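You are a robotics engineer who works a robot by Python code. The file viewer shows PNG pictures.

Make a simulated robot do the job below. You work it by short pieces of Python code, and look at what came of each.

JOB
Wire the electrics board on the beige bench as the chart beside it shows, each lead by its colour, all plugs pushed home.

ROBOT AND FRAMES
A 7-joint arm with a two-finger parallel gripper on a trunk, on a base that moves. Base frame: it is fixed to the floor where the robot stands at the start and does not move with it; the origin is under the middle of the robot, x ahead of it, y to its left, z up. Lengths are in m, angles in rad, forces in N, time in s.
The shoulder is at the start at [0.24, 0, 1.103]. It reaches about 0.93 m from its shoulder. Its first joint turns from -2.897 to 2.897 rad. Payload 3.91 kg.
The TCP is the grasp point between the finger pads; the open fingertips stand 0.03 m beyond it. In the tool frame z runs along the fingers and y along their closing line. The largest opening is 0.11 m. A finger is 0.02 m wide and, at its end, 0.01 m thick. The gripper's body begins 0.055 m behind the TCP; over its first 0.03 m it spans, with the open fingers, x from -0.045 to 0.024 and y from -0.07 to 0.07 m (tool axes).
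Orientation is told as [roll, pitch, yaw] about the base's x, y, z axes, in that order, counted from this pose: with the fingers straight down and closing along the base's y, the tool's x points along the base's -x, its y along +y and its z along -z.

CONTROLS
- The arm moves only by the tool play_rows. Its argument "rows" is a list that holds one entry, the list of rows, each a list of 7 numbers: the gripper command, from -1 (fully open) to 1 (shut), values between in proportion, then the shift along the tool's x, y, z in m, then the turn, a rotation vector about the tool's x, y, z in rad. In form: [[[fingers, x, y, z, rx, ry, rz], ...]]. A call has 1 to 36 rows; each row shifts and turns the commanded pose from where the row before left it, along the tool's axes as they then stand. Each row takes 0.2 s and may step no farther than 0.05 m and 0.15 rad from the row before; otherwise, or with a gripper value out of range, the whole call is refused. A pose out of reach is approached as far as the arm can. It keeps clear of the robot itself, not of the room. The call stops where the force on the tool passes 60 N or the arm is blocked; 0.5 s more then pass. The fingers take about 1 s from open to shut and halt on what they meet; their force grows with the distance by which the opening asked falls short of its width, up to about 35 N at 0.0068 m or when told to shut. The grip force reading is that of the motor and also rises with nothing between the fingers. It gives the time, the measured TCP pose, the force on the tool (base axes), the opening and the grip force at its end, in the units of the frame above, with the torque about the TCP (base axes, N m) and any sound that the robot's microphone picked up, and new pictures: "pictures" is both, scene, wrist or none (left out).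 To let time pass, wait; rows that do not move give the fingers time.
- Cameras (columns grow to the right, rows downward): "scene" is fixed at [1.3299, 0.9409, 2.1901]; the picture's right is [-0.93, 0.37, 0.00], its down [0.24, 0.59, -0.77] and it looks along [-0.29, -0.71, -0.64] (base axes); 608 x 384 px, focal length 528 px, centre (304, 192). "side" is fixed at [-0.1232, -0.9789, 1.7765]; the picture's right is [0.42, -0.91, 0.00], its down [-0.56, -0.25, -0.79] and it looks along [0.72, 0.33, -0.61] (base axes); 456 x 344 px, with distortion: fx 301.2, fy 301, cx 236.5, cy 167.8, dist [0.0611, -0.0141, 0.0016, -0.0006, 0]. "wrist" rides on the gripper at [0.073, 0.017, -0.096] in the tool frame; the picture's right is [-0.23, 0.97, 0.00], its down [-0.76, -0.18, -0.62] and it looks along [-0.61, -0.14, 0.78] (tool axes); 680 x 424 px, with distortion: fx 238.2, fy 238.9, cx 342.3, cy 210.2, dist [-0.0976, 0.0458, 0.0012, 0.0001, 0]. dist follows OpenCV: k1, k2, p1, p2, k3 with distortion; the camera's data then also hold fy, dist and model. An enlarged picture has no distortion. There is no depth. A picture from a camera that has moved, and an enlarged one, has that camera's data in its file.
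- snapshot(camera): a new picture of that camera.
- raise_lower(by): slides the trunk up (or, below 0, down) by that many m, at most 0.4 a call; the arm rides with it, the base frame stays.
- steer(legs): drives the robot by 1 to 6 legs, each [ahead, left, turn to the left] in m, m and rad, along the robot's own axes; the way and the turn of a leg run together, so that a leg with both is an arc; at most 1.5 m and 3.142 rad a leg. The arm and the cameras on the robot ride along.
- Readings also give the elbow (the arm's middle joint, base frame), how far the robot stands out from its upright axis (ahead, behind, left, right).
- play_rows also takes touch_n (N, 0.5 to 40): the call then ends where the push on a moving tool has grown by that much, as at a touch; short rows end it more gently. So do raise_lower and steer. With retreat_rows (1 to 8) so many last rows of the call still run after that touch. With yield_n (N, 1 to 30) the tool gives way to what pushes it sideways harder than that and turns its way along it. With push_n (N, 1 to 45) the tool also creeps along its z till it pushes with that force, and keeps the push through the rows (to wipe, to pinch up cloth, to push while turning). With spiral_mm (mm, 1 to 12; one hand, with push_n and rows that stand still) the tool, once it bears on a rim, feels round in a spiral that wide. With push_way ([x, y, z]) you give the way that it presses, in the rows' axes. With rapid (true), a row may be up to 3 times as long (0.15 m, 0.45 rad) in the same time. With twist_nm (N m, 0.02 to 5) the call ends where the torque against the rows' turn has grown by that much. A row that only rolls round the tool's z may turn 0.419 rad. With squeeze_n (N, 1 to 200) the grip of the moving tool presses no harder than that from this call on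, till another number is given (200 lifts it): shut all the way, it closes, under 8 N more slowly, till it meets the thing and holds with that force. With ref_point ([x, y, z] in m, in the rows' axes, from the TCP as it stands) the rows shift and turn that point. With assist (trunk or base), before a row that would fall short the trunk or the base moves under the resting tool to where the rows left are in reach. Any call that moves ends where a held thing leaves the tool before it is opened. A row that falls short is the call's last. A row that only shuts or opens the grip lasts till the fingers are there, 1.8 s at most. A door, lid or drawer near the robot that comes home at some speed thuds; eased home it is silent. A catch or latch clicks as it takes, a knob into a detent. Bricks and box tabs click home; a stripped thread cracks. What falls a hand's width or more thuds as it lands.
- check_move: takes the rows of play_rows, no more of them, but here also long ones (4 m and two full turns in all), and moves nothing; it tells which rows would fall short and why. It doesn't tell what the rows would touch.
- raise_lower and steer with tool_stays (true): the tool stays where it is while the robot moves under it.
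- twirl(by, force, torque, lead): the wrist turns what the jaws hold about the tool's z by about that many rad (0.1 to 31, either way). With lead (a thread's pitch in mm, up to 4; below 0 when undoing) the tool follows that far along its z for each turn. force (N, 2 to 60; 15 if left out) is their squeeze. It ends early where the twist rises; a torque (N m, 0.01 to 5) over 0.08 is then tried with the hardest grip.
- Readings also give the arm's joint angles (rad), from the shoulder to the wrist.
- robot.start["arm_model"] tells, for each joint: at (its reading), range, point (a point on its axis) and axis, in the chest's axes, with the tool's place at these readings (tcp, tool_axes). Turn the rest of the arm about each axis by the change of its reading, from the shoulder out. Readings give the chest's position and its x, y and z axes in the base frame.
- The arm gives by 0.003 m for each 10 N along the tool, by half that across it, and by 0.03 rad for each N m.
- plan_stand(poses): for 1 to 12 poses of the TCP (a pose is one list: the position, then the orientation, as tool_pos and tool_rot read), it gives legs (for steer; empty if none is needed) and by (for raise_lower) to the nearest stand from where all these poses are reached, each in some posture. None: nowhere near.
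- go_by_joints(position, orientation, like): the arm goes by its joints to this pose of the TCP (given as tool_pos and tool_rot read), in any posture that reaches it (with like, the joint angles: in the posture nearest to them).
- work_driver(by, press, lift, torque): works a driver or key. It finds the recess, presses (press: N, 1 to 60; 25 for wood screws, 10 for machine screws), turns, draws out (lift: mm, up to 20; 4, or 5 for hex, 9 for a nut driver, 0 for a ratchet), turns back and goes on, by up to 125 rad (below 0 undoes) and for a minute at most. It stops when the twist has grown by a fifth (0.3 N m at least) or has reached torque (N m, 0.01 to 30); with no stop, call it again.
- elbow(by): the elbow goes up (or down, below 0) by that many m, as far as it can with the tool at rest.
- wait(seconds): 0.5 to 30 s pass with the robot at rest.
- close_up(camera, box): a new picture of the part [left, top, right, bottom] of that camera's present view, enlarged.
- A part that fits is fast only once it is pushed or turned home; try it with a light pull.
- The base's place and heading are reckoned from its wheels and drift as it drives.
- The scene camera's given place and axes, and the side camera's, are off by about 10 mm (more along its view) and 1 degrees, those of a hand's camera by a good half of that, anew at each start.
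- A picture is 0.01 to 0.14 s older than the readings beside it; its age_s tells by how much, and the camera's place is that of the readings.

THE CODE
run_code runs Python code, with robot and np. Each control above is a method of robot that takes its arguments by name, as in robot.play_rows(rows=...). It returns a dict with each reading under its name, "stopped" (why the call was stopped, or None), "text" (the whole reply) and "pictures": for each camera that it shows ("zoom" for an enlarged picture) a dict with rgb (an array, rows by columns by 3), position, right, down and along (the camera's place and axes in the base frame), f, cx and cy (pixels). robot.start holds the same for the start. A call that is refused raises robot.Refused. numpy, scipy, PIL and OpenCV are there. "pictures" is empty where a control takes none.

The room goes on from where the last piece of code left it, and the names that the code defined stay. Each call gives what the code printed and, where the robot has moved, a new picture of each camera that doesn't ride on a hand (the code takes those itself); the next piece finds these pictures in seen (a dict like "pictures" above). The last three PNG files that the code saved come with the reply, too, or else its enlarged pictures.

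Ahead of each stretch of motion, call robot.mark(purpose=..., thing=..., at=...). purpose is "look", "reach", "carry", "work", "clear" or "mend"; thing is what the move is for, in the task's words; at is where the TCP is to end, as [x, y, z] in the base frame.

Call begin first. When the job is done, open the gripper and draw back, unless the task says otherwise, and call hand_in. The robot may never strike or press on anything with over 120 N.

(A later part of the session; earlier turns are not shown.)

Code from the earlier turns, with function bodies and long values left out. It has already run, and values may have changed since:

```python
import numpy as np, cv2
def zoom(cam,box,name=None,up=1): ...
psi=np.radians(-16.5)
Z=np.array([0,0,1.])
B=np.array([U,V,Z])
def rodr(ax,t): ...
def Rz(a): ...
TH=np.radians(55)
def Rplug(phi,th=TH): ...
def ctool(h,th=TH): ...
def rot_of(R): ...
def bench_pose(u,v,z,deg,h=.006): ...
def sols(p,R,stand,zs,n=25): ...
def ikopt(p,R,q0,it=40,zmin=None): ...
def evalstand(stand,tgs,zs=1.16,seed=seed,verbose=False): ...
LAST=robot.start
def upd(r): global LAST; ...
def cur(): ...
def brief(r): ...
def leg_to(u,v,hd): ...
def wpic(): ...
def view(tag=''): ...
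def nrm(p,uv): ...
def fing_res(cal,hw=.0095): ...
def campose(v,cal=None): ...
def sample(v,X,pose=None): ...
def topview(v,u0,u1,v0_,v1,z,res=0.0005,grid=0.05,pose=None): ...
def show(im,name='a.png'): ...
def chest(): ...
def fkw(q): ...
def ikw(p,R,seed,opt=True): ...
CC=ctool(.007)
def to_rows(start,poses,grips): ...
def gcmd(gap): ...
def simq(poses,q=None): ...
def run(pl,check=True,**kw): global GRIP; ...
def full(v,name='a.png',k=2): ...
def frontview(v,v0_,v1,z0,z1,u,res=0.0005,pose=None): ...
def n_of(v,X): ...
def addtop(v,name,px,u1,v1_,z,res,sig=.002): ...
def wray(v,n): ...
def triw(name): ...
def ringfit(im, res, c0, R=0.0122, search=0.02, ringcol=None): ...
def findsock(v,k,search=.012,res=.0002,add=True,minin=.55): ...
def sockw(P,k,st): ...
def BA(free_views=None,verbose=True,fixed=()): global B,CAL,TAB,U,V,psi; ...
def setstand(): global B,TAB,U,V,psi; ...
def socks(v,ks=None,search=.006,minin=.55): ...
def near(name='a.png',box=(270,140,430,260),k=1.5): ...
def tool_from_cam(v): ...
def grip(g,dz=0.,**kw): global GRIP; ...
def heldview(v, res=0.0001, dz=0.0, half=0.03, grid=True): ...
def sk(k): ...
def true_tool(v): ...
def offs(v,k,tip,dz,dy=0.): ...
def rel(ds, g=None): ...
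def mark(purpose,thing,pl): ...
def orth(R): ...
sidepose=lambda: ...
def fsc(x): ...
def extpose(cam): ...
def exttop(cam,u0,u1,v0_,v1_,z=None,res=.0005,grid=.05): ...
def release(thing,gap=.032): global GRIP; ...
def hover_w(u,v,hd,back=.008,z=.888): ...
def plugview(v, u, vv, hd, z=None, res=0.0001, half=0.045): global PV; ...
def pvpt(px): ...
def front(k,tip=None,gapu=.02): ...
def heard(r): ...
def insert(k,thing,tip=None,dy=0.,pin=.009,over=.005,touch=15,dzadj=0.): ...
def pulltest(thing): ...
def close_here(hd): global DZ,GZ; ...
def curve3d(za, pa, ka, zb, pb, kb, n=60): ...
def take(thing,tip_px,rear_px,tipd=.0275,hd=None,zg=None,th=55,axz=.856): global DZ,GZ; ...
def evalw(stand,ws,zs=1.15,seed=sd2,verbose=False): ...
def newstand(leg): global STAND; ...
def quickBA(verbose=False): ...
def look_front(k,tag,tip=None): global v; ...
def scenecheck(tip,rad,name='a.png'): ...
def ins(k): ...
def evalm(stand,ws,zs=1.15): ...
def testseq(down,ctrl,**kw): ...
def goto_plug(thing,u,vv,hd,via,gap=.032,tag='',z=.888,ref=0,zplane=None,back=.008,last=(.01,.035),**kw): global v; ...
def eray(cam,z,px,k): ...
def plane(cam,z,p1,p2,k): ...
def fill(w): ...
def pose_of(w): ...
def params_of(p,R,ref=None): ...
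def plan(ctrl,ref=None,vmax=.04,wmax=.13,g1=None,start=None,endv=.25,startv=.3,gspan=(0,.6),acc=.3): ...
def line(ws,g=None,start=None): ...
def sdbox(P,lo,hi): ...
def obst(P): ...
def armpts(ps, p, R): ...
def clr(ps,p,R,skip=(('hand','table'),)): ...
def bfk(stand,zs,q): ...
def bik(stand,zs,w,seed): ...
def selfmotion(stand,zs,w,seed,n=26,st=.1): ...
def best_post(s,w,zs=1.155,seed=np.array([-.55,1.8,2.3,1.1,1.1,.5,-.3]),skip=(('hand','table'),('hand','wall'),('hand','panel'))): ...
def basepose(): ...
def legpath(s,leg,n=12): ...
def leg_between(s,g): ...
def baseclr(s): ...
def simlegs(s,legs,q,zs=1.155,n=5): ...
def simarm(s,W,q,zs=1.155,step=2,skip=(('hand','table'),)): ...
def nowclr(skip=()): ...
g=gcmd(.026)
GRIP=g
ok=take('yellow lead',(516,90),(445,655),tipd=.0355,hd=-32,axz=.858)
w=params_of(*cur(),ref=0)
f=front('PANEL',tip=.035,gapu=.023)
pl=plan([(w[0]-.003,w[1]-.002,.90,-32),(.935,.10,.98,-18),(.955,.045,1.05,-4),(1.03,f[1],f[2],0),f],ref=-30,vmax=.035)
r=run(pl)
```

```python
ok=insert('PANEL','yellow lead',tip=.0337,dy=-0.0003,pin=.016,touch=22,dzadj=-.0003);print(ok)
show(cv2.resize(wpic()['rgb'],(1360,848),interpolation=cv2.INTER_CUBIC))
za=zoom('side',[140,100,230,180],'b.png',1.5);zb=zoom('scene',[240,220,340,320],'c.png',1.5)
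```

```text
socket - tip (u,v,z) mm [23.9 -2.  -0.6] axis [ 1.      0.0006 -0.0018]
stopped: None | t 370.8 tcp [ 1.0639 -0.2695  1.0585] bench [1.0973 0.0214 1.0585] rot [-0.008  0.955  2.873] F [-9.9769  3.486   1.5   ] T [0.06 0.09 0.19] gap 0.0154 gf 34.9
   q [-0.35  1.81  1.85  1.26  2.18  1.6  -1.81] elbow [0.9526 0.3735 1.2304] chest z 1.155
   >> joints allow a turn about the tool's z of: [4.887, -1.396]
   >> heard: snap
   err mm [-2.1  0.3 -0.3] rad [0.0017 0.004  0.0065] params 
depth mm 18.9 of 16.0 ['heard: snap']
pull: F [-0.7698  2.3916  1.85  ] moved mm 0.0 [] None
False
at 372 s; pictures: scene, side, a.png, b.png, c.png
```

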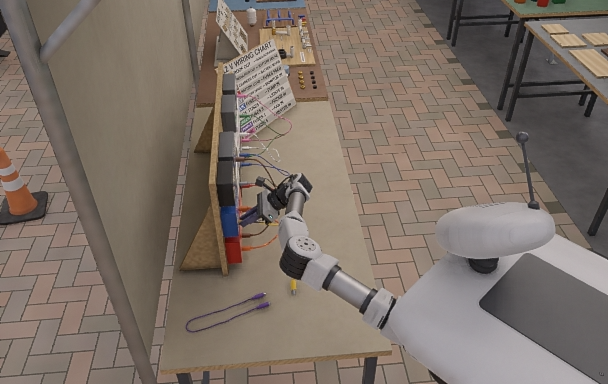

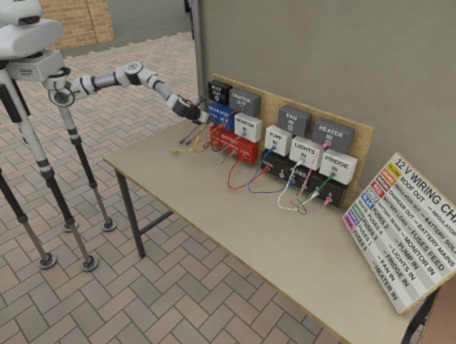

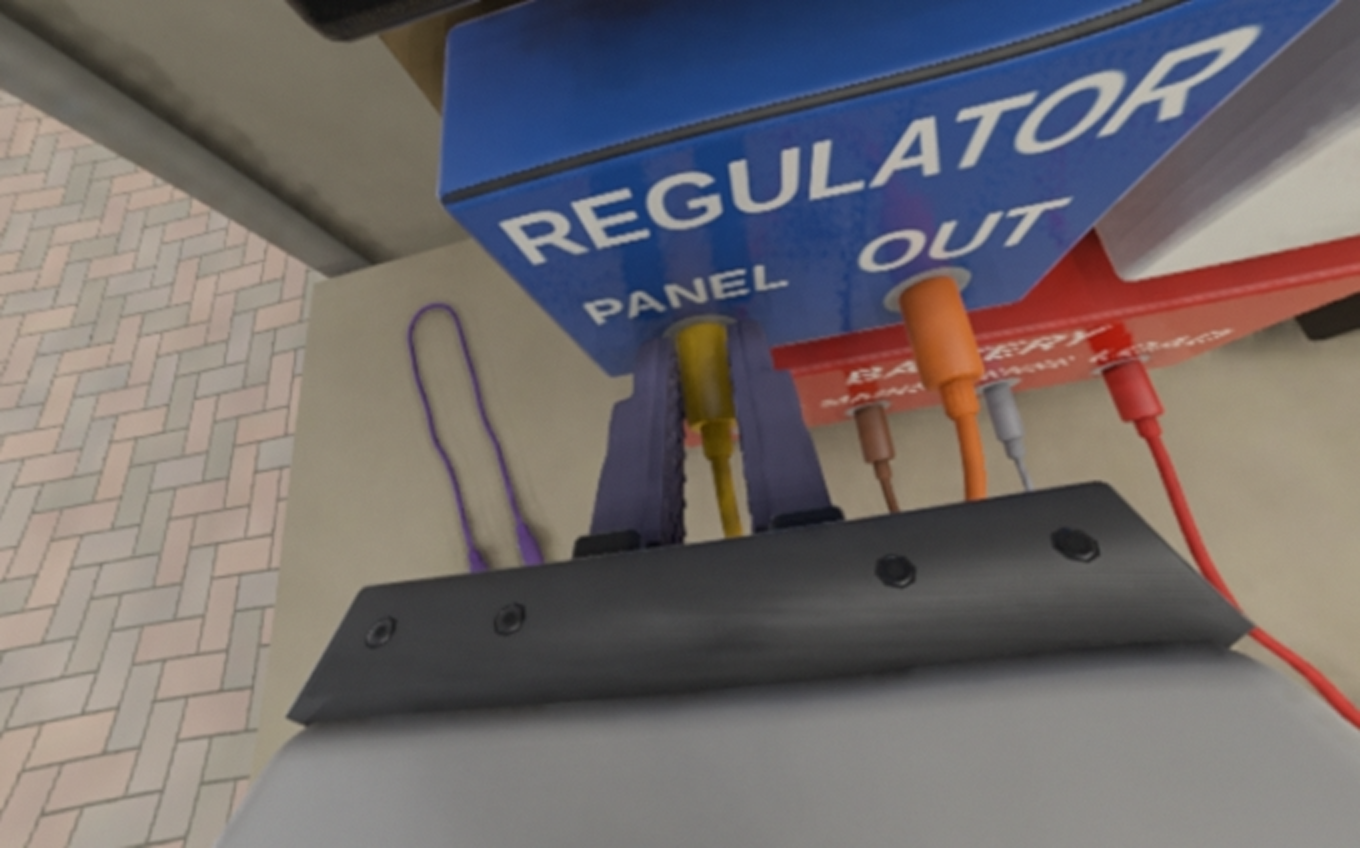

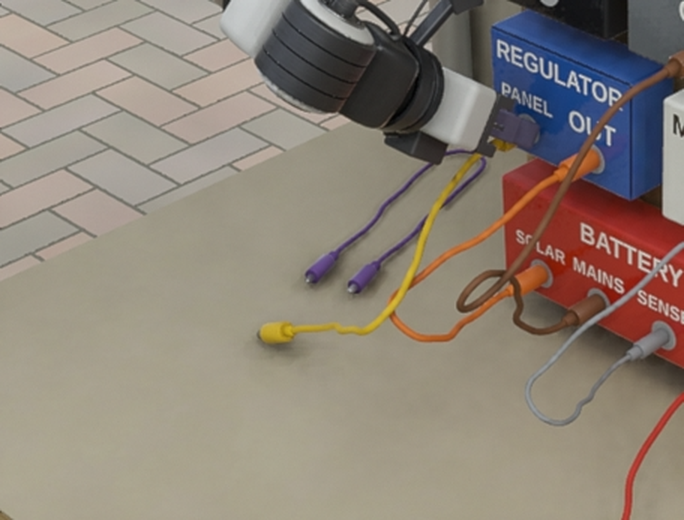

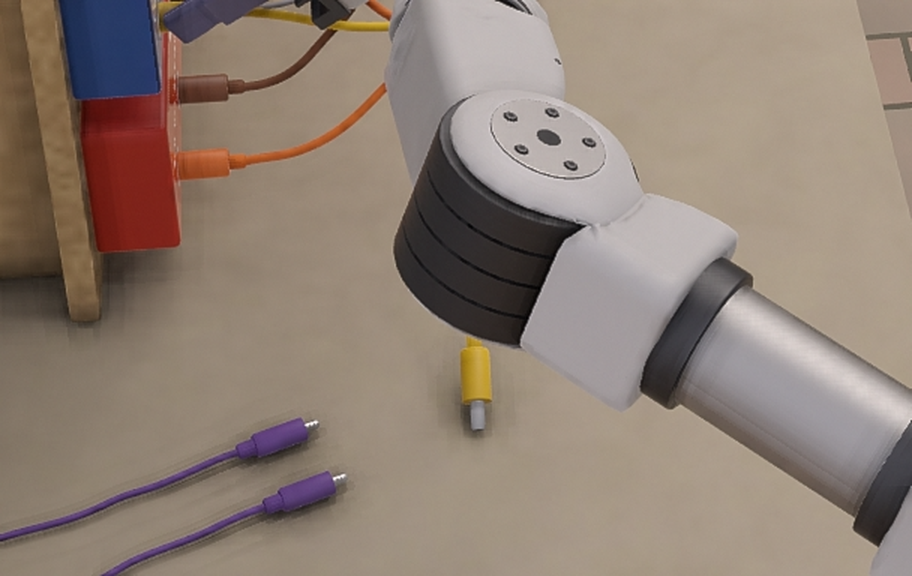

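```python
pl=rel([(-.0007,0,0),(-.0005,0,0),(0,0,0),(0,0,0)]);mark('work','yellow lead',pl)
m1=B@cur()[0];r=upd(robot.play_rows(rows=[pl['rows']]));print(B@np.array(r['mean force']),(B@cur()[0]-m1)*1000,heard(r))
v=view('panel_in');print(params_of(*true_tool(v),ref=0),sk('PANEL'))
def tri2(za,pa,ka,zb,pb,kb):
    t1,d1=eray('side',za,pa,ka);t2,d2=eray('scene',zb,pb,kb);k=np.linalg.lstsq(np.c_[d1,-d2],t2-t1,rcond=None)[0];a,b=t1+k[0]*d1,t2+k[1]*d2;return (a+b)/2,round(float(np.linalg.norm(a-b)),4)
za=zoom('side',[160,135,200,165],'b.png',2);zb=zoom('scene',[270,265,320,300],'c.png',1.5)
```

```text
[2.0416 1.4411 2.61  ] [-0.1229  0.07   -0.2   ] []
[ 1.1127  0.0213  1.0391  0.2587 55.1249 -0.2201] [1.1288 0.0212 1.0382]
at 373 s; pictures: scene, side, b.png, c.png
```

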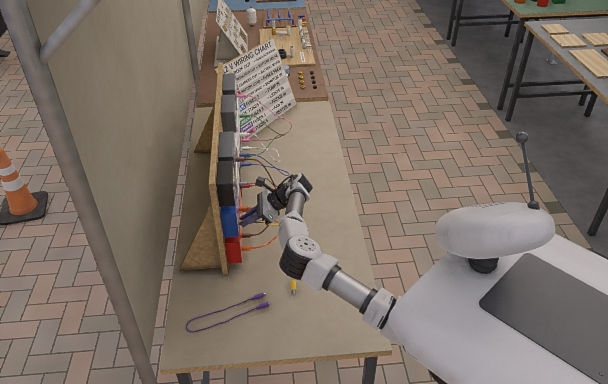

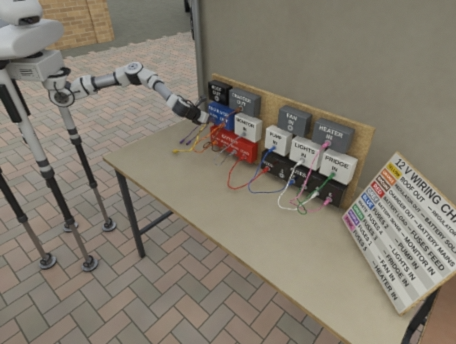

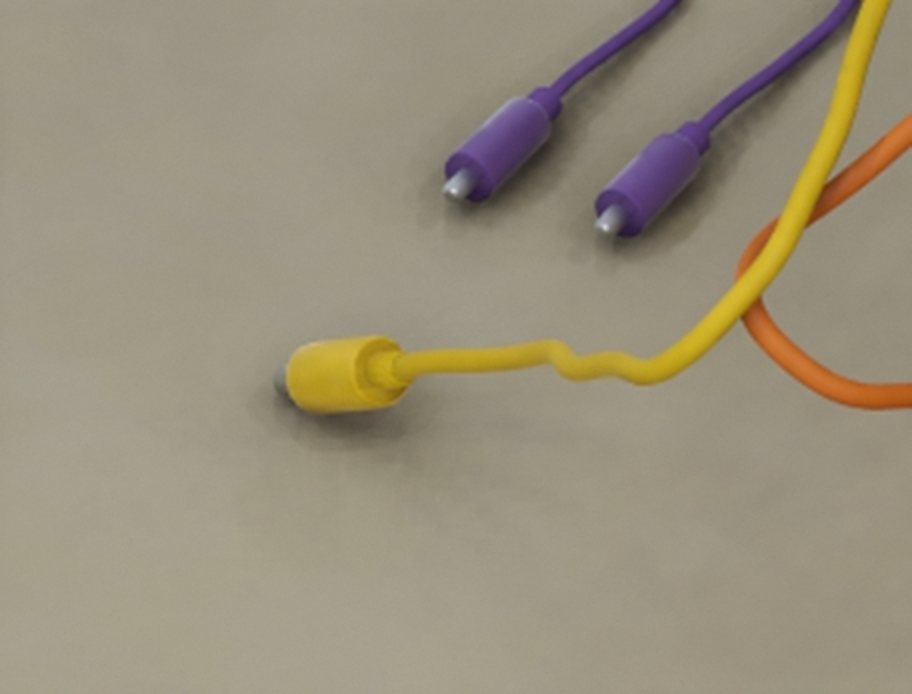

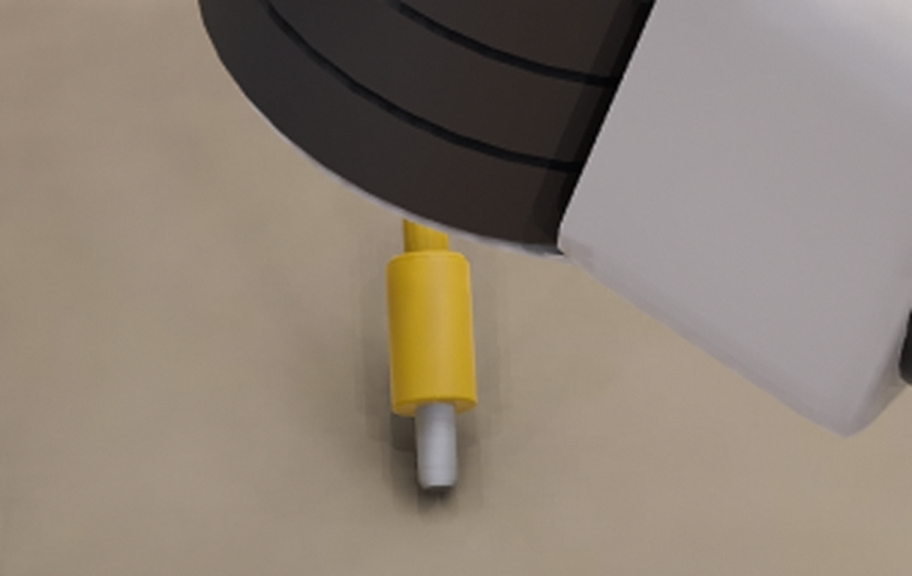

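```python
T,e1=tri2(za,(280,381),2,zb,(437,485),1.5);Rr,e2=tri2(za,(378,371),2,zb,(428,259),1.5);Fr,e3=tri2(za,(310,378),2,zb,(434,404),1.5)
print(T,e1,Fr,e3,Rr,e2)
for a,b in ((T,Rr),(Fr,Rr)):
    d=a-b;print(np.linalg.norm(d),'heading',np.degrees(np.arctan2(d[1],d[0])),'pitch down',np.degrees(np.arcsin(-d[2]/np.linalg.norm(d))))
print(tri2(za,(452,190),2,zoom('scene',[240,220,340,320]),(345/1.5,478/1.5),1))
s=basepose();print(s,LAST['joint angles'])
```

```text
[0.9635 0.1811 0.8518] 0.0009 [0.9626 0.1671 0.8596] 0.0003 [0.9622 0.1408 0.8733] 0.0017
0.045696293324177045 heading 88.28224354092133 pitch down 28.159757946682507
0.029710584689416477 heading 89.26059108872619 pitch down 27.559938719115028
(array([1.041 , 0.2112, 0.8554]), 0.0028)
[ 0.5154  0.7737 -0.8794] [-0.349, 1.813, 1.854, 1.271, 2.194, 1.604, -1.822]
at 373 s; pictures: 1091_zoom.png
```

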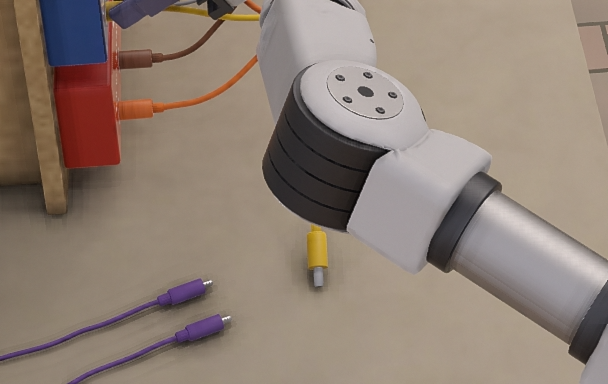

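```python
def pose_slant(c,hd,pitch,roll=0.,yaw=0.,th=55):
    # hand on a plug (heading hd, pitch down), rolled about the plug's axis, then turned by yaw about the plug's own up
    ph=psi+np.radians(hd);a0=np.array([np.cos(ph),np.sin(ph),0]);l=np.cross(Z,a0)
    R=rodr(l,np.radians(pitch))@rodr(a0,-np.radians(roll))@rodr(Z,np.radians(yaw))@Rplug(ph,np.radians(th))
    return B.T@np.array(c)-R@CC,R
q=np.array(LAST['joint angles']);c=np.array([.9627,.150,.8685])
for roll,yaw in [(0,0),(0,-10),(20,0),(-20,0),(20,-8),(-20,-8)]:
    w=params_of(*pose_slant(c,88.5,28,roll,yaw),ref=80)
    p2=plan([(1.08,.022,1.07,0,55),(1.02,.05,1.10,10,45),(.96,.11,1.02,w[3]*.8,w[4],w[5]),(w[0],w[1]-.005,w[2]+.04,w[3],w[4],w[5]),tuple(w)],ref=0)
    qq=simq(p2['poses']);t=robot.check_move(rows=[p2['rows']])['text']
    p,R=pose_of(w);low=min((p+R@np.array([x,y,.03]))[2] for x in (-.01,.01) for y in (-.027,.027))-TAB
    print(roll,yaw,np.round(w,3),np.round(qq[-1],2),'low',round(low,4),t[:150])
```

```text
0 0 [ 0.963  0.15   0.868 88.5   27.    -0.   ] [-0.16  2.    2.57  1.29  0.74  1.37 -3.    0.01] low 0.012 would fall short: row 17 (row 17: joint 3, 7 at its end (1 is at the shoulder); short by 0.016 m and 0.017 rad; another posture of the arm reaches the
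0 -10 [ 0.963  0.15   0.868 79.651 27.362  4.676] [-0.13  2.03  2.57  1.38  0.86  1.32 -3.    0.01] low 0.0098 would fall short: row 15 (row 15: joint 3, 7 at its end (1 is at the shoulder); short by 0.009 m and 0.017 rad; another posture of the arm reaches the
20 0 [ 0.963  0.15   0.868 98.197 25.497 17.577] [ 0.14  1.39  1.39  0.22  2.14  2.01 -3.    0.11] low 0.0042 would fall short: row 13, 14, 15, 16, 17 (row 13: joint 2, 7 at its end (1 is at the shoulder); short by 0.014 m and 0.087 rad; another posture of the
-20 0 [  0.963   0.15    0.868  78.803  25.497 -17.577] [-0.42  1.63  1.92  1.15  1.18  1.78 -2.87  0.  ] low 0.0042 every row is in reach
20 -8 [ 0.963  0.15   0.868 90.723 27.993 21.37 ] [-0.14  1.38  1.55  0.76  2.05  2.01 -3.    0.11] low 0.0027 would fall short: row 12, 13, 14, 15, 16 (row 12: joint 2, 7 at its end (1 is at the shoulder); short by 0.011 m and 0.07 rad; another posture of the 
-20 -8 [  0.963   0.15    0.868  71.647  23.576 -13.516] [-0.46  1.58  1.81  1.26  1.36  1.81 -2.87  0.  ] low 0.006 every row is in reach
at 373 s; pictures: scene, side
```

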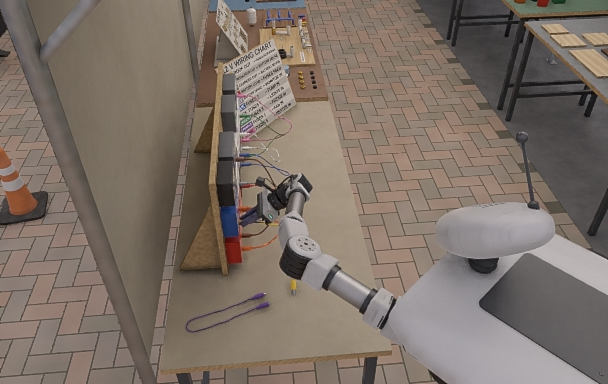

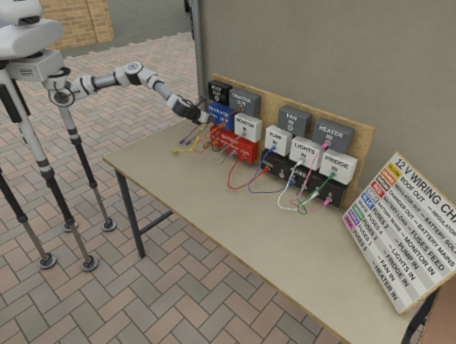

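```python
UPT=np.array([np.sin(TH),0,-np.cos(TH)]);AXT=np.array([np.cos(TH),0,np.sin(TH)])
pg,Rg=pose_slant(c,88.5,28,-23,-2);wg=params_of(pg,Rg,ref=80);wh=params_of(pg+Rg@(UPT*.033-AXT*.006),Rg,ref=80);wh2=params_of(pg+Rg@(UPT*.07-AXT*.015),Rg,ref=80);print(wg,wh)
ctrl=[(1.085,.022,1.065,0,55),(1.03,.04,1.11,8,46,-2),(.975,.11,1.04,52,30,-16),tuple(wh2),tuple(wh)]
p2=plan(ctrl,ref=0);simarm(basepose(),list(p2['W'])+[wg],np.array(LAST['joint angles']),step=2)
t=robot.check_move(rows=[p2['rows']+line([wg],start=p2['poses'][-1])['rows']])['text'];print(t)
```

```text
[  0.9627   0.15     0.8685  75.3963  24.3706 -19.1717] [  0.9756   0.1587   0.8982  75.3963  24.3706 -19.1717]
[ 1.1    0.022  1.051  0.48  54.853] [-0.33  1.83  1.84  1.27  2.17  1.63 -1.82] e 0.0 elb [0.95 0.38 1.24] [(0.06, 'cam', 'boxes'), (0.11, 'cam', 'panel')]
[ 1.05   0.038  1.084  7.97  48.706] [-0.28  1.87  1.75  1.25  2.02  1.82 -1.85] e 0.0 elb [0.94 0.37 1.25] [(0.091, 'cam', 'boxes'), (0.141, 'cam', 'panel')]
[ 1.02   0.059  1.083 20.281 42.258] [-0.23  1.84  1.71  1.14  1.89  2.   -1.94] e 0.0 elb [0.92 0.35 1.25] [(0.095, 'cam', 'boxes'), (0.145, 'cam', 'panel')]
[ 1.002  0.08   1.066 32.957 37.18 ] [-0.18  1.9   1.87  1.04  1.58  2.01 -2.11] e 0.0 elb [0.91 0.34 1.26] [(0.088, 'cam', 'boxes'), (0.138, 'cam', 'panel')]
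[ 0.99   0.103  1.038 45.761 32.763] [-0.2   1.9   1.95  1.01  1.34  2.   -2.28] e 0.0 elb [0.92 0.35 1.26] [(0.077, 'cam', 'boxes'), (0.126, 'cam', 'panel')]
[ 0.986  0.129  0.998 58.719 28.82 ] [-0.29  1.83  1.92  1.05  1.22  1.98 -2.5 ] e 0.0 elb [0.94 0.37 1.24] [(0.074, 'hand', 'boxes'), (0.114, 'cam', 'panel')]
[ 0.984  0.155  0.94  71.513 25.344] [-0.41  1.75  1.91  1.13  1.14  1.88 -2.71] e 0.0 elb [0.97 0.4  1.21] [(0.058, 'hand', 'boxes'), (0.102, 'hand', 'panel')]
[ 0.976  0.159  0.898 75.396 24.371] [-0.43  1.69  1.92  1.15  1.13  1.81 -2.79] e 0.0 elb [0.98 0.4  1.18] [(0.059, 'wrist', 'boxes'), (0.104, 'hand', 'panel')]
[ 0.963  0.15   0.868 75.396 24.371] [-0.39  1.64  1.94  1.13  1.15  1.77 -2.8 ] e 0.0 elb [0.97 0.39 1.17] [(0.072, 'wrist', 'boxes'), (0.109, 'wrist', 'table')]
every row is in reach
at 373 s; pictures: scene, side
```

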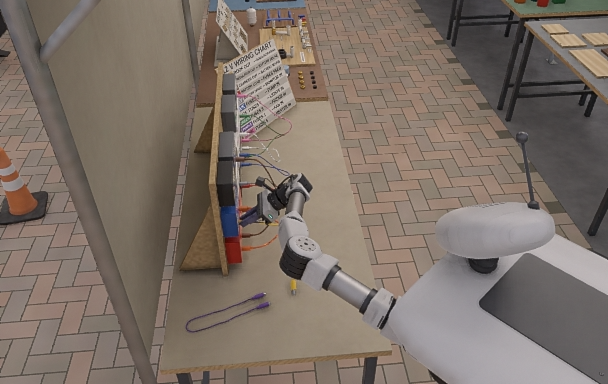

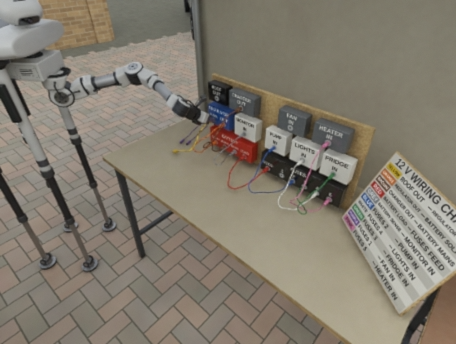

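```python
pg,Rg=pose_slant(c,88.5,28,-20,-4);wg=params_of(pg,Rg,ref=80);wh=params_of(pg+Rg@(UPT*.033-AXT*.006),Rg,ref=80);wh2=params_of(pg+Rg@(UPT*.065-AXT*.012),Rg,ref=80)
ctrl=[(1.087,.022,1.065,0,53),(1.035,.05,1.10,6,39,-2),(.98,.135,1.03,50,22,-14),tuple(wh2),tuple(wh)]
p2=plan(ctrl,ref=0);q=simarm(basepose(),list(p2['W'])+[wg],np.array(LAST['joint angles']),step=2);print('wrist',bfk(basepose(),1.155,q)[0][5])
t=robot.check_move(rows=[p2['rows']+line([wg],start=p2['poses'][-1])['rows']])['text'];print(t)
if 'every row' in t:
    release('yellow lead',gap=.034)
    pl=plan(ctrl,ref=0);mark('reach','yellow lead',pl);r=run(pl)
    v=view('y2')
    show(np.hstack([heldview(v,dz=-.033)[:750],cv2.resize(v['full']['rgb'],(1203,750),interpolation=cv2.INTER_CUBIC)[:,150:1050]]))
    za=zoom('side',[160,120,210,165],'b.png',2);zb=zoom('scene',[260,250,330,305],'c.png',1.5)
```

```text
[ 1.101  0.023  1.051  0.422 53.825] [-0.34  1.83  1.83  1.27  2.16  1.63 -1.81] e 0.0 elb [0.95 0.38 1.24] [(0.057, 'cam', 'boxes'), (0.107, 'cam', 'panel')]
[ 1.056  0.043  1.078  6.356 44.36 ] [-0.33  1.86  1.72  1.27  1.98  1.78 -1.82] e 0.0 elb [0.95 0.38 1.25] [(0.075, 'cam', 'boxes'), (0.125, 'cam', 'panel')]
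[ 1.027  0.07   1.076 17.382 36.187] [-0.32  1.84  1.65  1.22  1.84  1.94 -1.94] e 0.0 elb [0.94 0.37 1.25] [(0.076, 'cam', 'boxes'), (0.126, 'cam', 'panel')]
[ 1.008  0.095  1.059 29.721 30.591] [-0.33  1.83  1.67  1.18  1.66  2.01 -2.12] e 0.0 elb [0.95 0.38 1.24] [(0.071, 'cam', 'boxes'), (0.121, 'cam', 'panel')]
[ 0.995  0.118  1.032 42.718 26.686] [-0.36  1.82  1.71  1.18  1.47  2.01 -2.34] e 0.0002 elb [0.96 0.38 1.24] [(0.074, 'cam', 'boxes'), (0.116, 'cam', 'panel')]
[ 0.987  0.141  0.994 56.395 24.54 ] [-0.42  1.75  1.71  1.21  1.37  1.99 -2.58] e 0.0 elb [0.97 0.4  1.21] [(0.076, 'hand', 'boxes'), (0.118, 'cam', 'panel')]
[ 0.982  0.159  0.94  70.358 24.189] [-0.48  1.66  1.73  1.23  1.32  1.93 -2.8 ] e 0.0 elb [0.99 0.42 1.18] [(0.068, 'hand', 'boxes'), (0.11, 'hand', 'panel')]
[ 0.974  0.159  0.899 75.19  24.466] [-0.47  1.59  1.75  1.22  1.33  1.88 -2.88] e 0.0 elb [0.99 0.41 1.16] [(0.073, 'hand', 'boxes'), (0.113, 'hand', 'panel')]
[ 0.963  0.15   0.868 75.19  24.466] [-0.44  1.55  1.78  1.19  1.35  1.85 -2.89] e 0.0 elb [0.98 0.4  1.14] [(0.079, 'hand', 'boxes'), (0.112, 'wrist', 'table')]
wrist [0.9945 0.0489 1.0714]
every row is in reach
released: gap 0.0345 F [0.28   0.4915 0.2   ] []
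stopped: None | t 377.1 tcp [ 0.9844 -0.1097  0.9212] bench [0.9784 0.1545 0.9212] rot [-0.288  0.405 -2.223] F [ 0.6144 -0.35   -0.5   ] T [-0.01  0.01  0.  ] gap 0.0345 gf 0.0
   q [-0.44  1.76  2.    1.25  1.11  1.71 -2.82] elbow [0.9773 0.4053 1.2115] chest z 1.1571
   >> joints allow a turn about the tool's z of: [5.76, -0.175]
   err mm [-0.5  1.6 -0.9] rad [-0.0081 -0.0058 -0.0082] params [  0.9735   0.1605   0.8979  74.6218  24.0901 -15.1328]
at 377 s; pictures: scene, side, a.png, b.png, c.png
```

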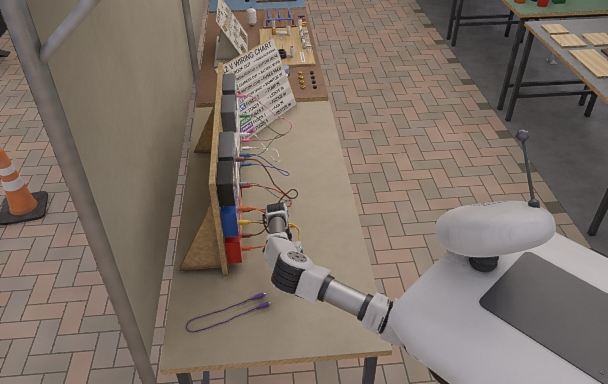

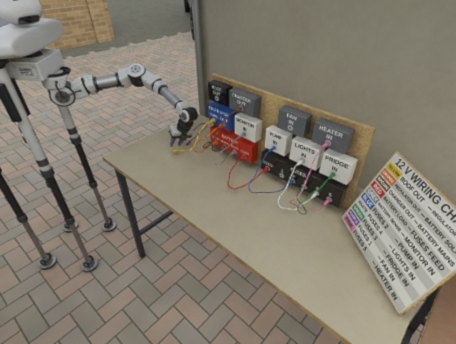

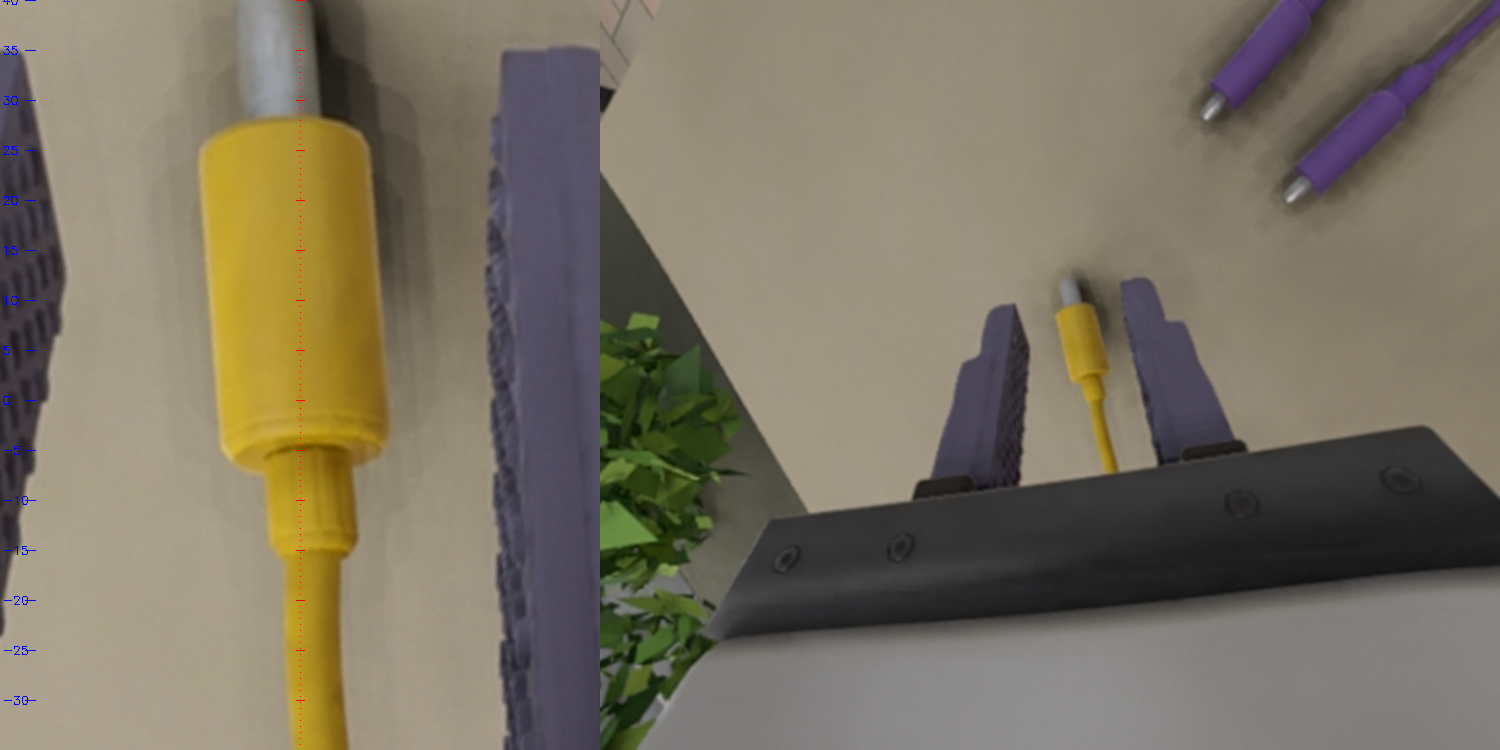

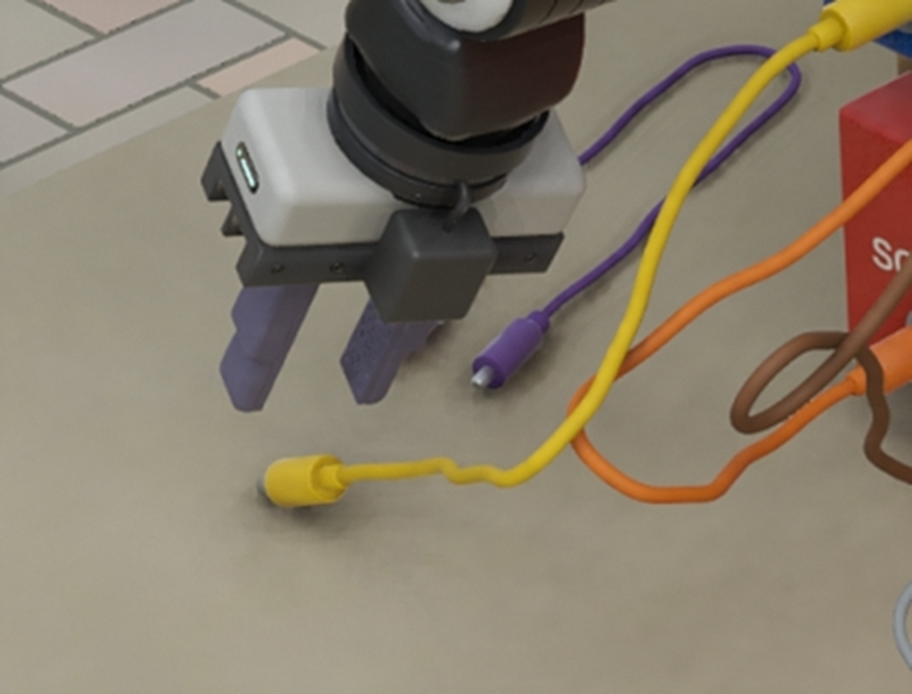

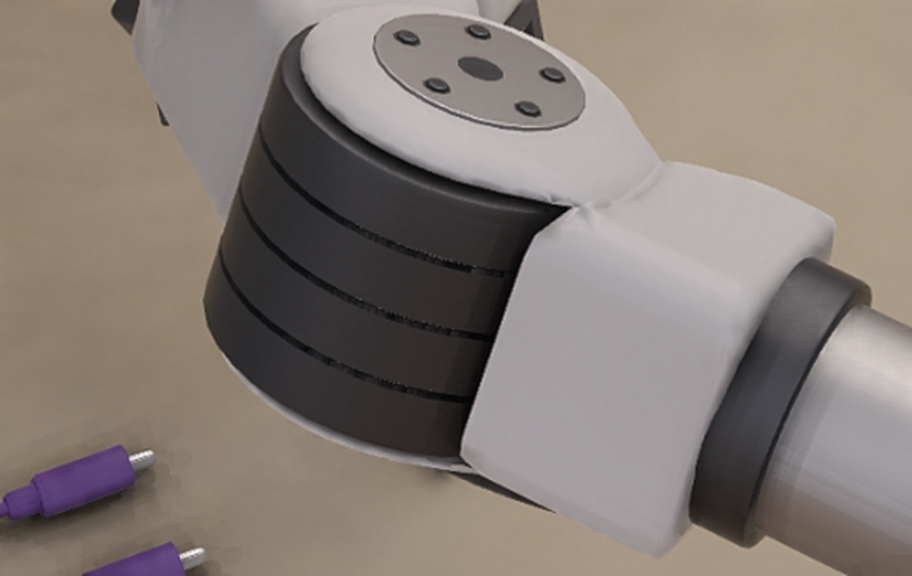

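```python
p1,R1=cur();p2_,R2=true_tool(v);st=(p2_+np.array([.3,.3,.45])*(p1-p2_),orth(R1+R2))
dT=-UPT*.033+AXT*.0056+np.array([0,-.0007,0]);poses=[]
for f in (.12,.3,.5,.68,.82,.92,.97,1.):
    g=min(1,f/.68);poses.append((st[0]+st[1]@(-UPT*.033*f+(dT+UPT*.033)*g),st[1]))
pl=dict(rows=to_rows(st,poses,[GRIP]*len(poses)),poses=poses,g=GRIP);mark('reach','yellow lead',pl);r=run(pl,touch_n=5)
if r is not None and not r['stopped']:
    r=upd(robot.play_rows(rows=[[[1.,0,0,0,0,0,0]]]));GRIP=1.;brief(r);DZ=0.
v=view('y2held');print(params_of(*cur(),ref=80),params_of(*true_tool(v),ref=80),wg)
show(np.hstack([heldview(v,dz=0)[:750],cv2.resize(v['full']['rgb'],(1203,750),interpolation=cv2.INTER_CUBIC)[:,150:1050]]))
za=zoom('side',[160,125,210,165],'b.png',2)
```

```text
stopped: None | t 379.1 tcp [ 0.971  -0.1172  0.8925] bench [0.9674 0.1437 0.8925] rot [-0.288  0.405 -2.225] F [-0.7015 -0.0887 -0.2   ] T [ 0.01  0.02 -0.01] gap 0.0345 gf 0.1
   q [-0.4   1.71  2.02  1.22  1.13  1.68 -2.84] elbow [0.9712 0.3909 1.1951] chest z 1.1571
   >> joints allow a turn about the tool's z of: [5.76, -0.175]
   err mm [-0.2 -1.6  1.1] rad [-0.0004  0.0012 -0.0012] params 
stopped: None | t 380.1 tcp [ 0.9712 -0.1172  0.8923] bench [0.9676 0.1438 0.8923] rot [-0.288  0.403 -2.216] F [ 0.0887 -0.7015  0.3   ] T [ 0.01 -0.01  0.01] gap 0.0152 gf 34.9
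   q [-0.4   1.71  2.02  1.22  1.13  1.68 -2.84] elbow [0.9712 0.3909 1.1951] chest z 1.1571
   >> mean force: [0.07, 0.25, -0.11]
   >> joints allow a turn about the tool's z of: [5.76, -0.175]
[  0.9627   0.1497   0.869   74.9921  23.9722 -15.1461] [  0.962    0.149    0.8682  74.9275  23.9341 -15.1053] [  0.9627   0.15     0.8685  75.1898  24.466  -15.5751]
at 380 s; pictures: scene, side, a.png, b.png
```

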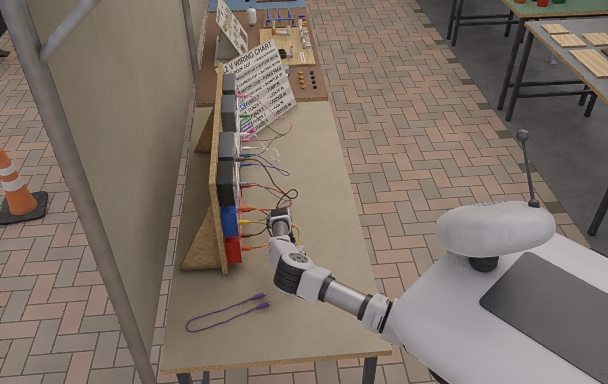

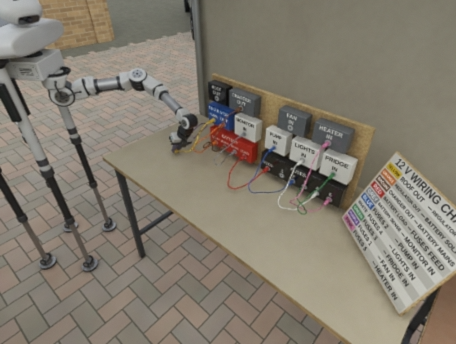

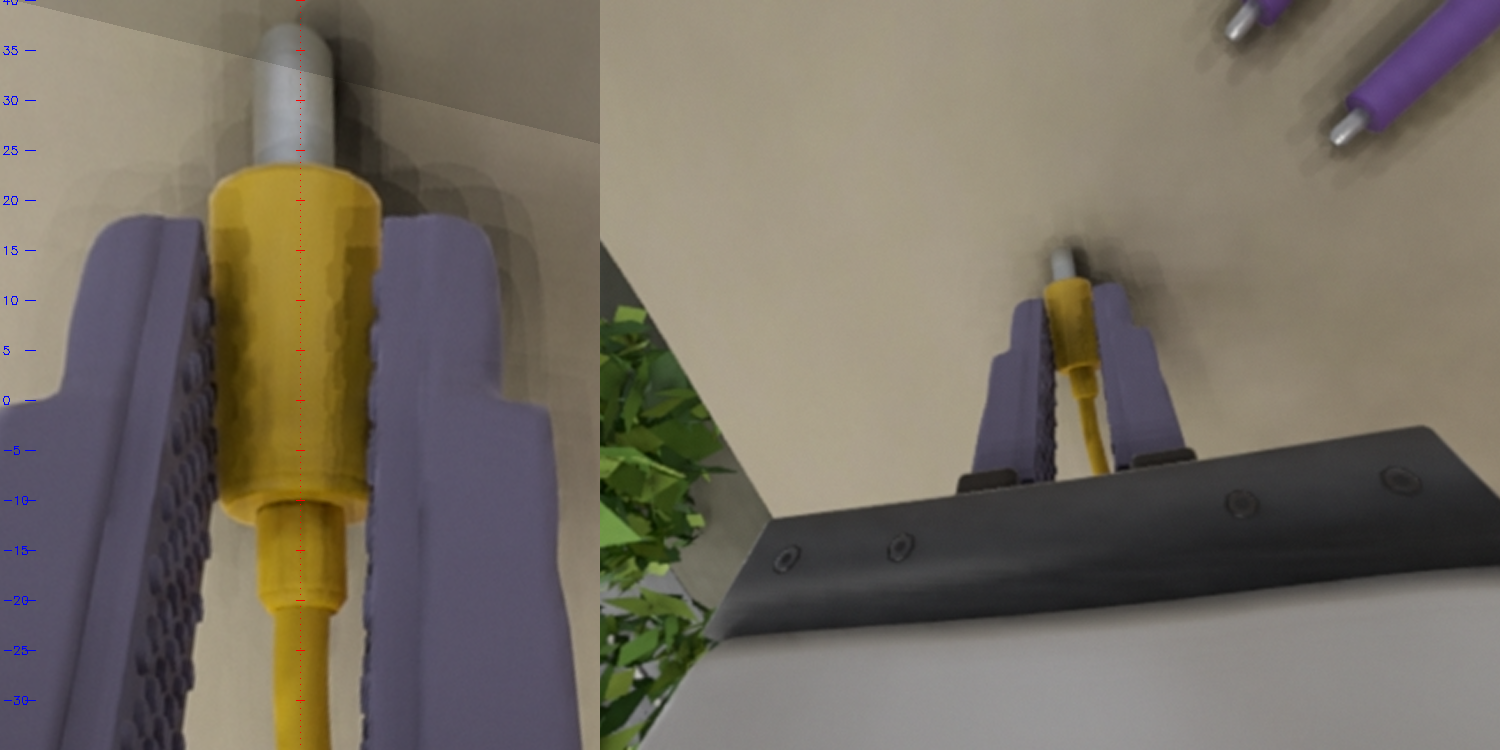

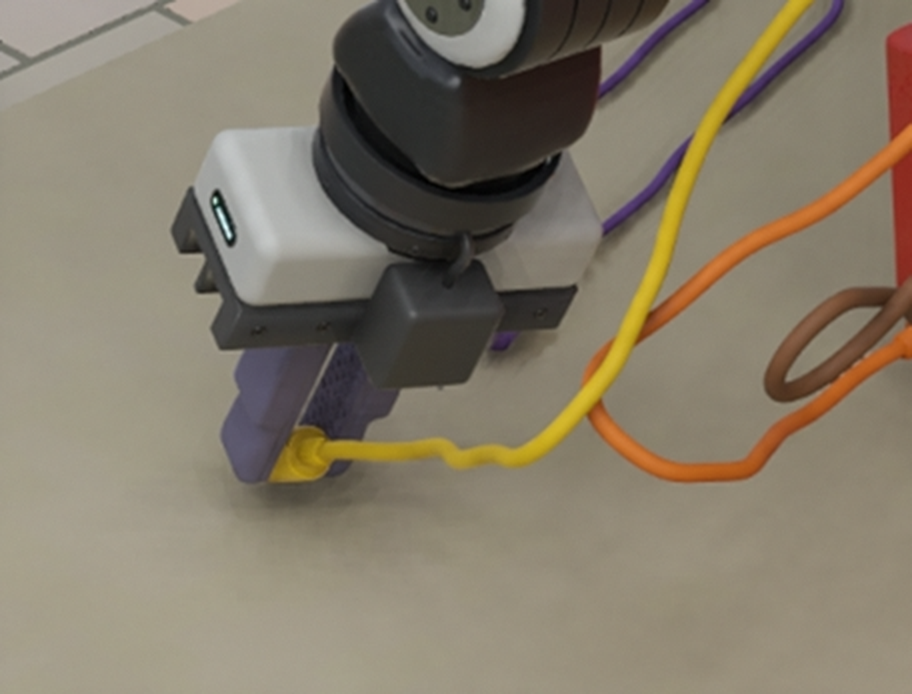

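```python
f=front('ROOF',tip=.037,gapu=.021);print(f)
ctrl=[(.968,.155,.905,73,24,-15),(.985,.15,.99,40,25,-9),(1.0,.09,1.09,2,42,-1),(1.02,f[1]+.01,f[2],0,55),f]
pl=plan(ctrl,ref=80,vmax=.035);simarm(basepose(),pl['W'],np.array(LAST['joint angles']),step=2)
print(robot.check_move(rows=[pl['rows']])['text'])
```

```text
(np.float64(1.070806964791769), np.float64(-0.00373989949062876), np.float64(1.1630336674908894), 0)
[ 0.965  0.151  0.884 73.386 24.016] [-0.4   1.73  2.01  1.22  1.12  1.7  -2.82] e 0.0 elb [0.97 0.4  1.2 ] [(0.08, 'hand', 'boxes'), (0.124, 'hand', 'panel')]
[ 0.973  0.151  0.932 61.457 24.781] [-0.4   1.83  1.99  1.28  1.18  1.75 -2.67] e 0.0 elb [0.97 0.4  1.23] [(0.086, 'hand', 'boxes'), (0.133, 'hand', 'panel')]
[ 0.981  0.145  0.971 47.451 26.543] [-0.39  1.91  1.97  1.35  1.26  1.76 -2.5 ] e 0.0 elb [0.96 0.4  1.26] [(0.098, 'hand', 'boxes'), (0.135, 'cam', 'panel')]
[ 0.987  0.134  1.007 33.799 29.617] [-0.39  1.99  1.95  1.42  1.36  1.75 -2.33] e 0.0 elb [0.95 0.4  1.29] [(0.1, 'cam', 'boxes'), (0.14, 'cam', 'panel')]
[ 0.993  0.115  1.043 20.698 34.445] [-0.38  2.07  1.94  1.48  1.47  1.71 -2.17] e 0.0 elb [0.94 0.4  1.31] [(0.107, 'cam', 'boxes'), (0.153, 'cam', 'panel')]
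[ 1.002  0.083  1.087  8.666 41.701] [-0.34  2.13  1.94  1.49  1.6   1.66 -2.03] e 0.0 elb [0.92 0.4  1.34] [(0.121, 'cam', 'boxes'), (0.171, 'cam', 'panel')]
[ 1.018  0.033  1.137  1.609 50.456] [-0.25  2.16  1.99  1.36  1.74  1.63 -1.89] e 0.0 elb [0.9  0.38 1.34] [(0.135, 'cam', 'boxes'), (0.185, 'cam', 'panel')]
[ 1.058 -0.     1.162  0.031 54.833] [-0.17  2.12  2.04  1.16  1.82  1.58 -1.76] e 0.0 elb [0.89 0.36 1.33] [(0.116, 'cam', 'boxes'), (0.164, 'cam', 'panel')]
[ 1.071 -0.004  1.163  0.    55.   ] [-0.17  2.11  2.05  1.12  1.83  1.56 -1.73] e 0.0 elb [0.89 0.36 1.32] [(0.105, 'cam', 'boxes'), (0.152, 'cam', 'panel')]
every row is in reach
at 380 s; pictures: scene, side
```

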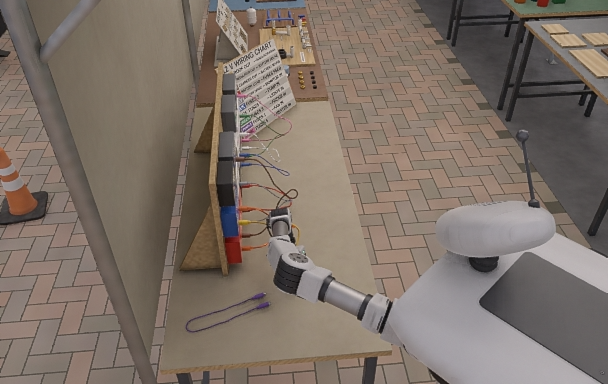

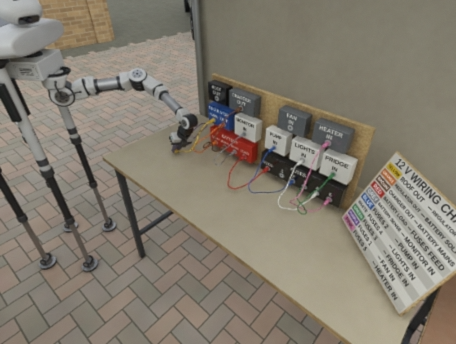

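```python
mark('carry','yellow lead',pl);r=run(pl)
look_front('ROOF','roof',tip=.037);scenecheck(.037,.008,'b.png');za=zoom('side',[150,60,260,170],'c.png',1.5)
```

```text
stopped: None | t 383.8 tcp [ 1.0155 -0.2848  1.1809] bench [ 1.0547 -0.0061  1.1809] rot [-0.009  0.961  2.857] F [0.4558 0.2287 0.7   ] T [ 0.   -0.01  0.  ] gap 0.0152 gf 34.8
   q [-0.22  2.01  1.86  1.14  2.    1.66 -1.69] elbow [0.9077 0.3538 1.3007] chest z 1.1567
   >> joints allow a turn about the tool's z of: [4.712, -1.396]
   err mm [ 0.1 -2.4 -0.5] rad [ 0.0051 -0.0011 -0.0096] params [ 1.071  -0.0062  1.1625 -0.5505 55.0623 -0.2953]
cam params [ 1.0719 -0.0064  1.1626 -0.4189 54.9193 -0.2466]
ROOF d mm [-0.5  2.8] r 0.0124 q 1.0 | CHARGER d mm [1.3 2.9] r 0.0125 q 0.76 | PANEL d mm [3.4 2.1] r 0.0107 q 0.19 | REGOUT d mm [-0.2  4.3] r 0.0124 q 0.75 | MONITOR d mm [1.3 4.5] r 0.0125 q 0.79 | SOLAR d mm [4.1 2.7] r 0.013 q 0.22 | SENSE d mm [0.5 5.9] r 0.0125 q 0.74 | LOAD d mm [1.3 6.3] r 0.0125 q 0.61 | FEED d mm [2.8 6. ] r 0.0125 q 0.5 | 
socket - tip (u,v,z) mm [21.2  2.5  1.5] axis [ 1.     -0.0067 -0.0022]
px per mm 11.387449982546801
at 384 s; pictures: scene, side, a.png, b.png, c.png
```

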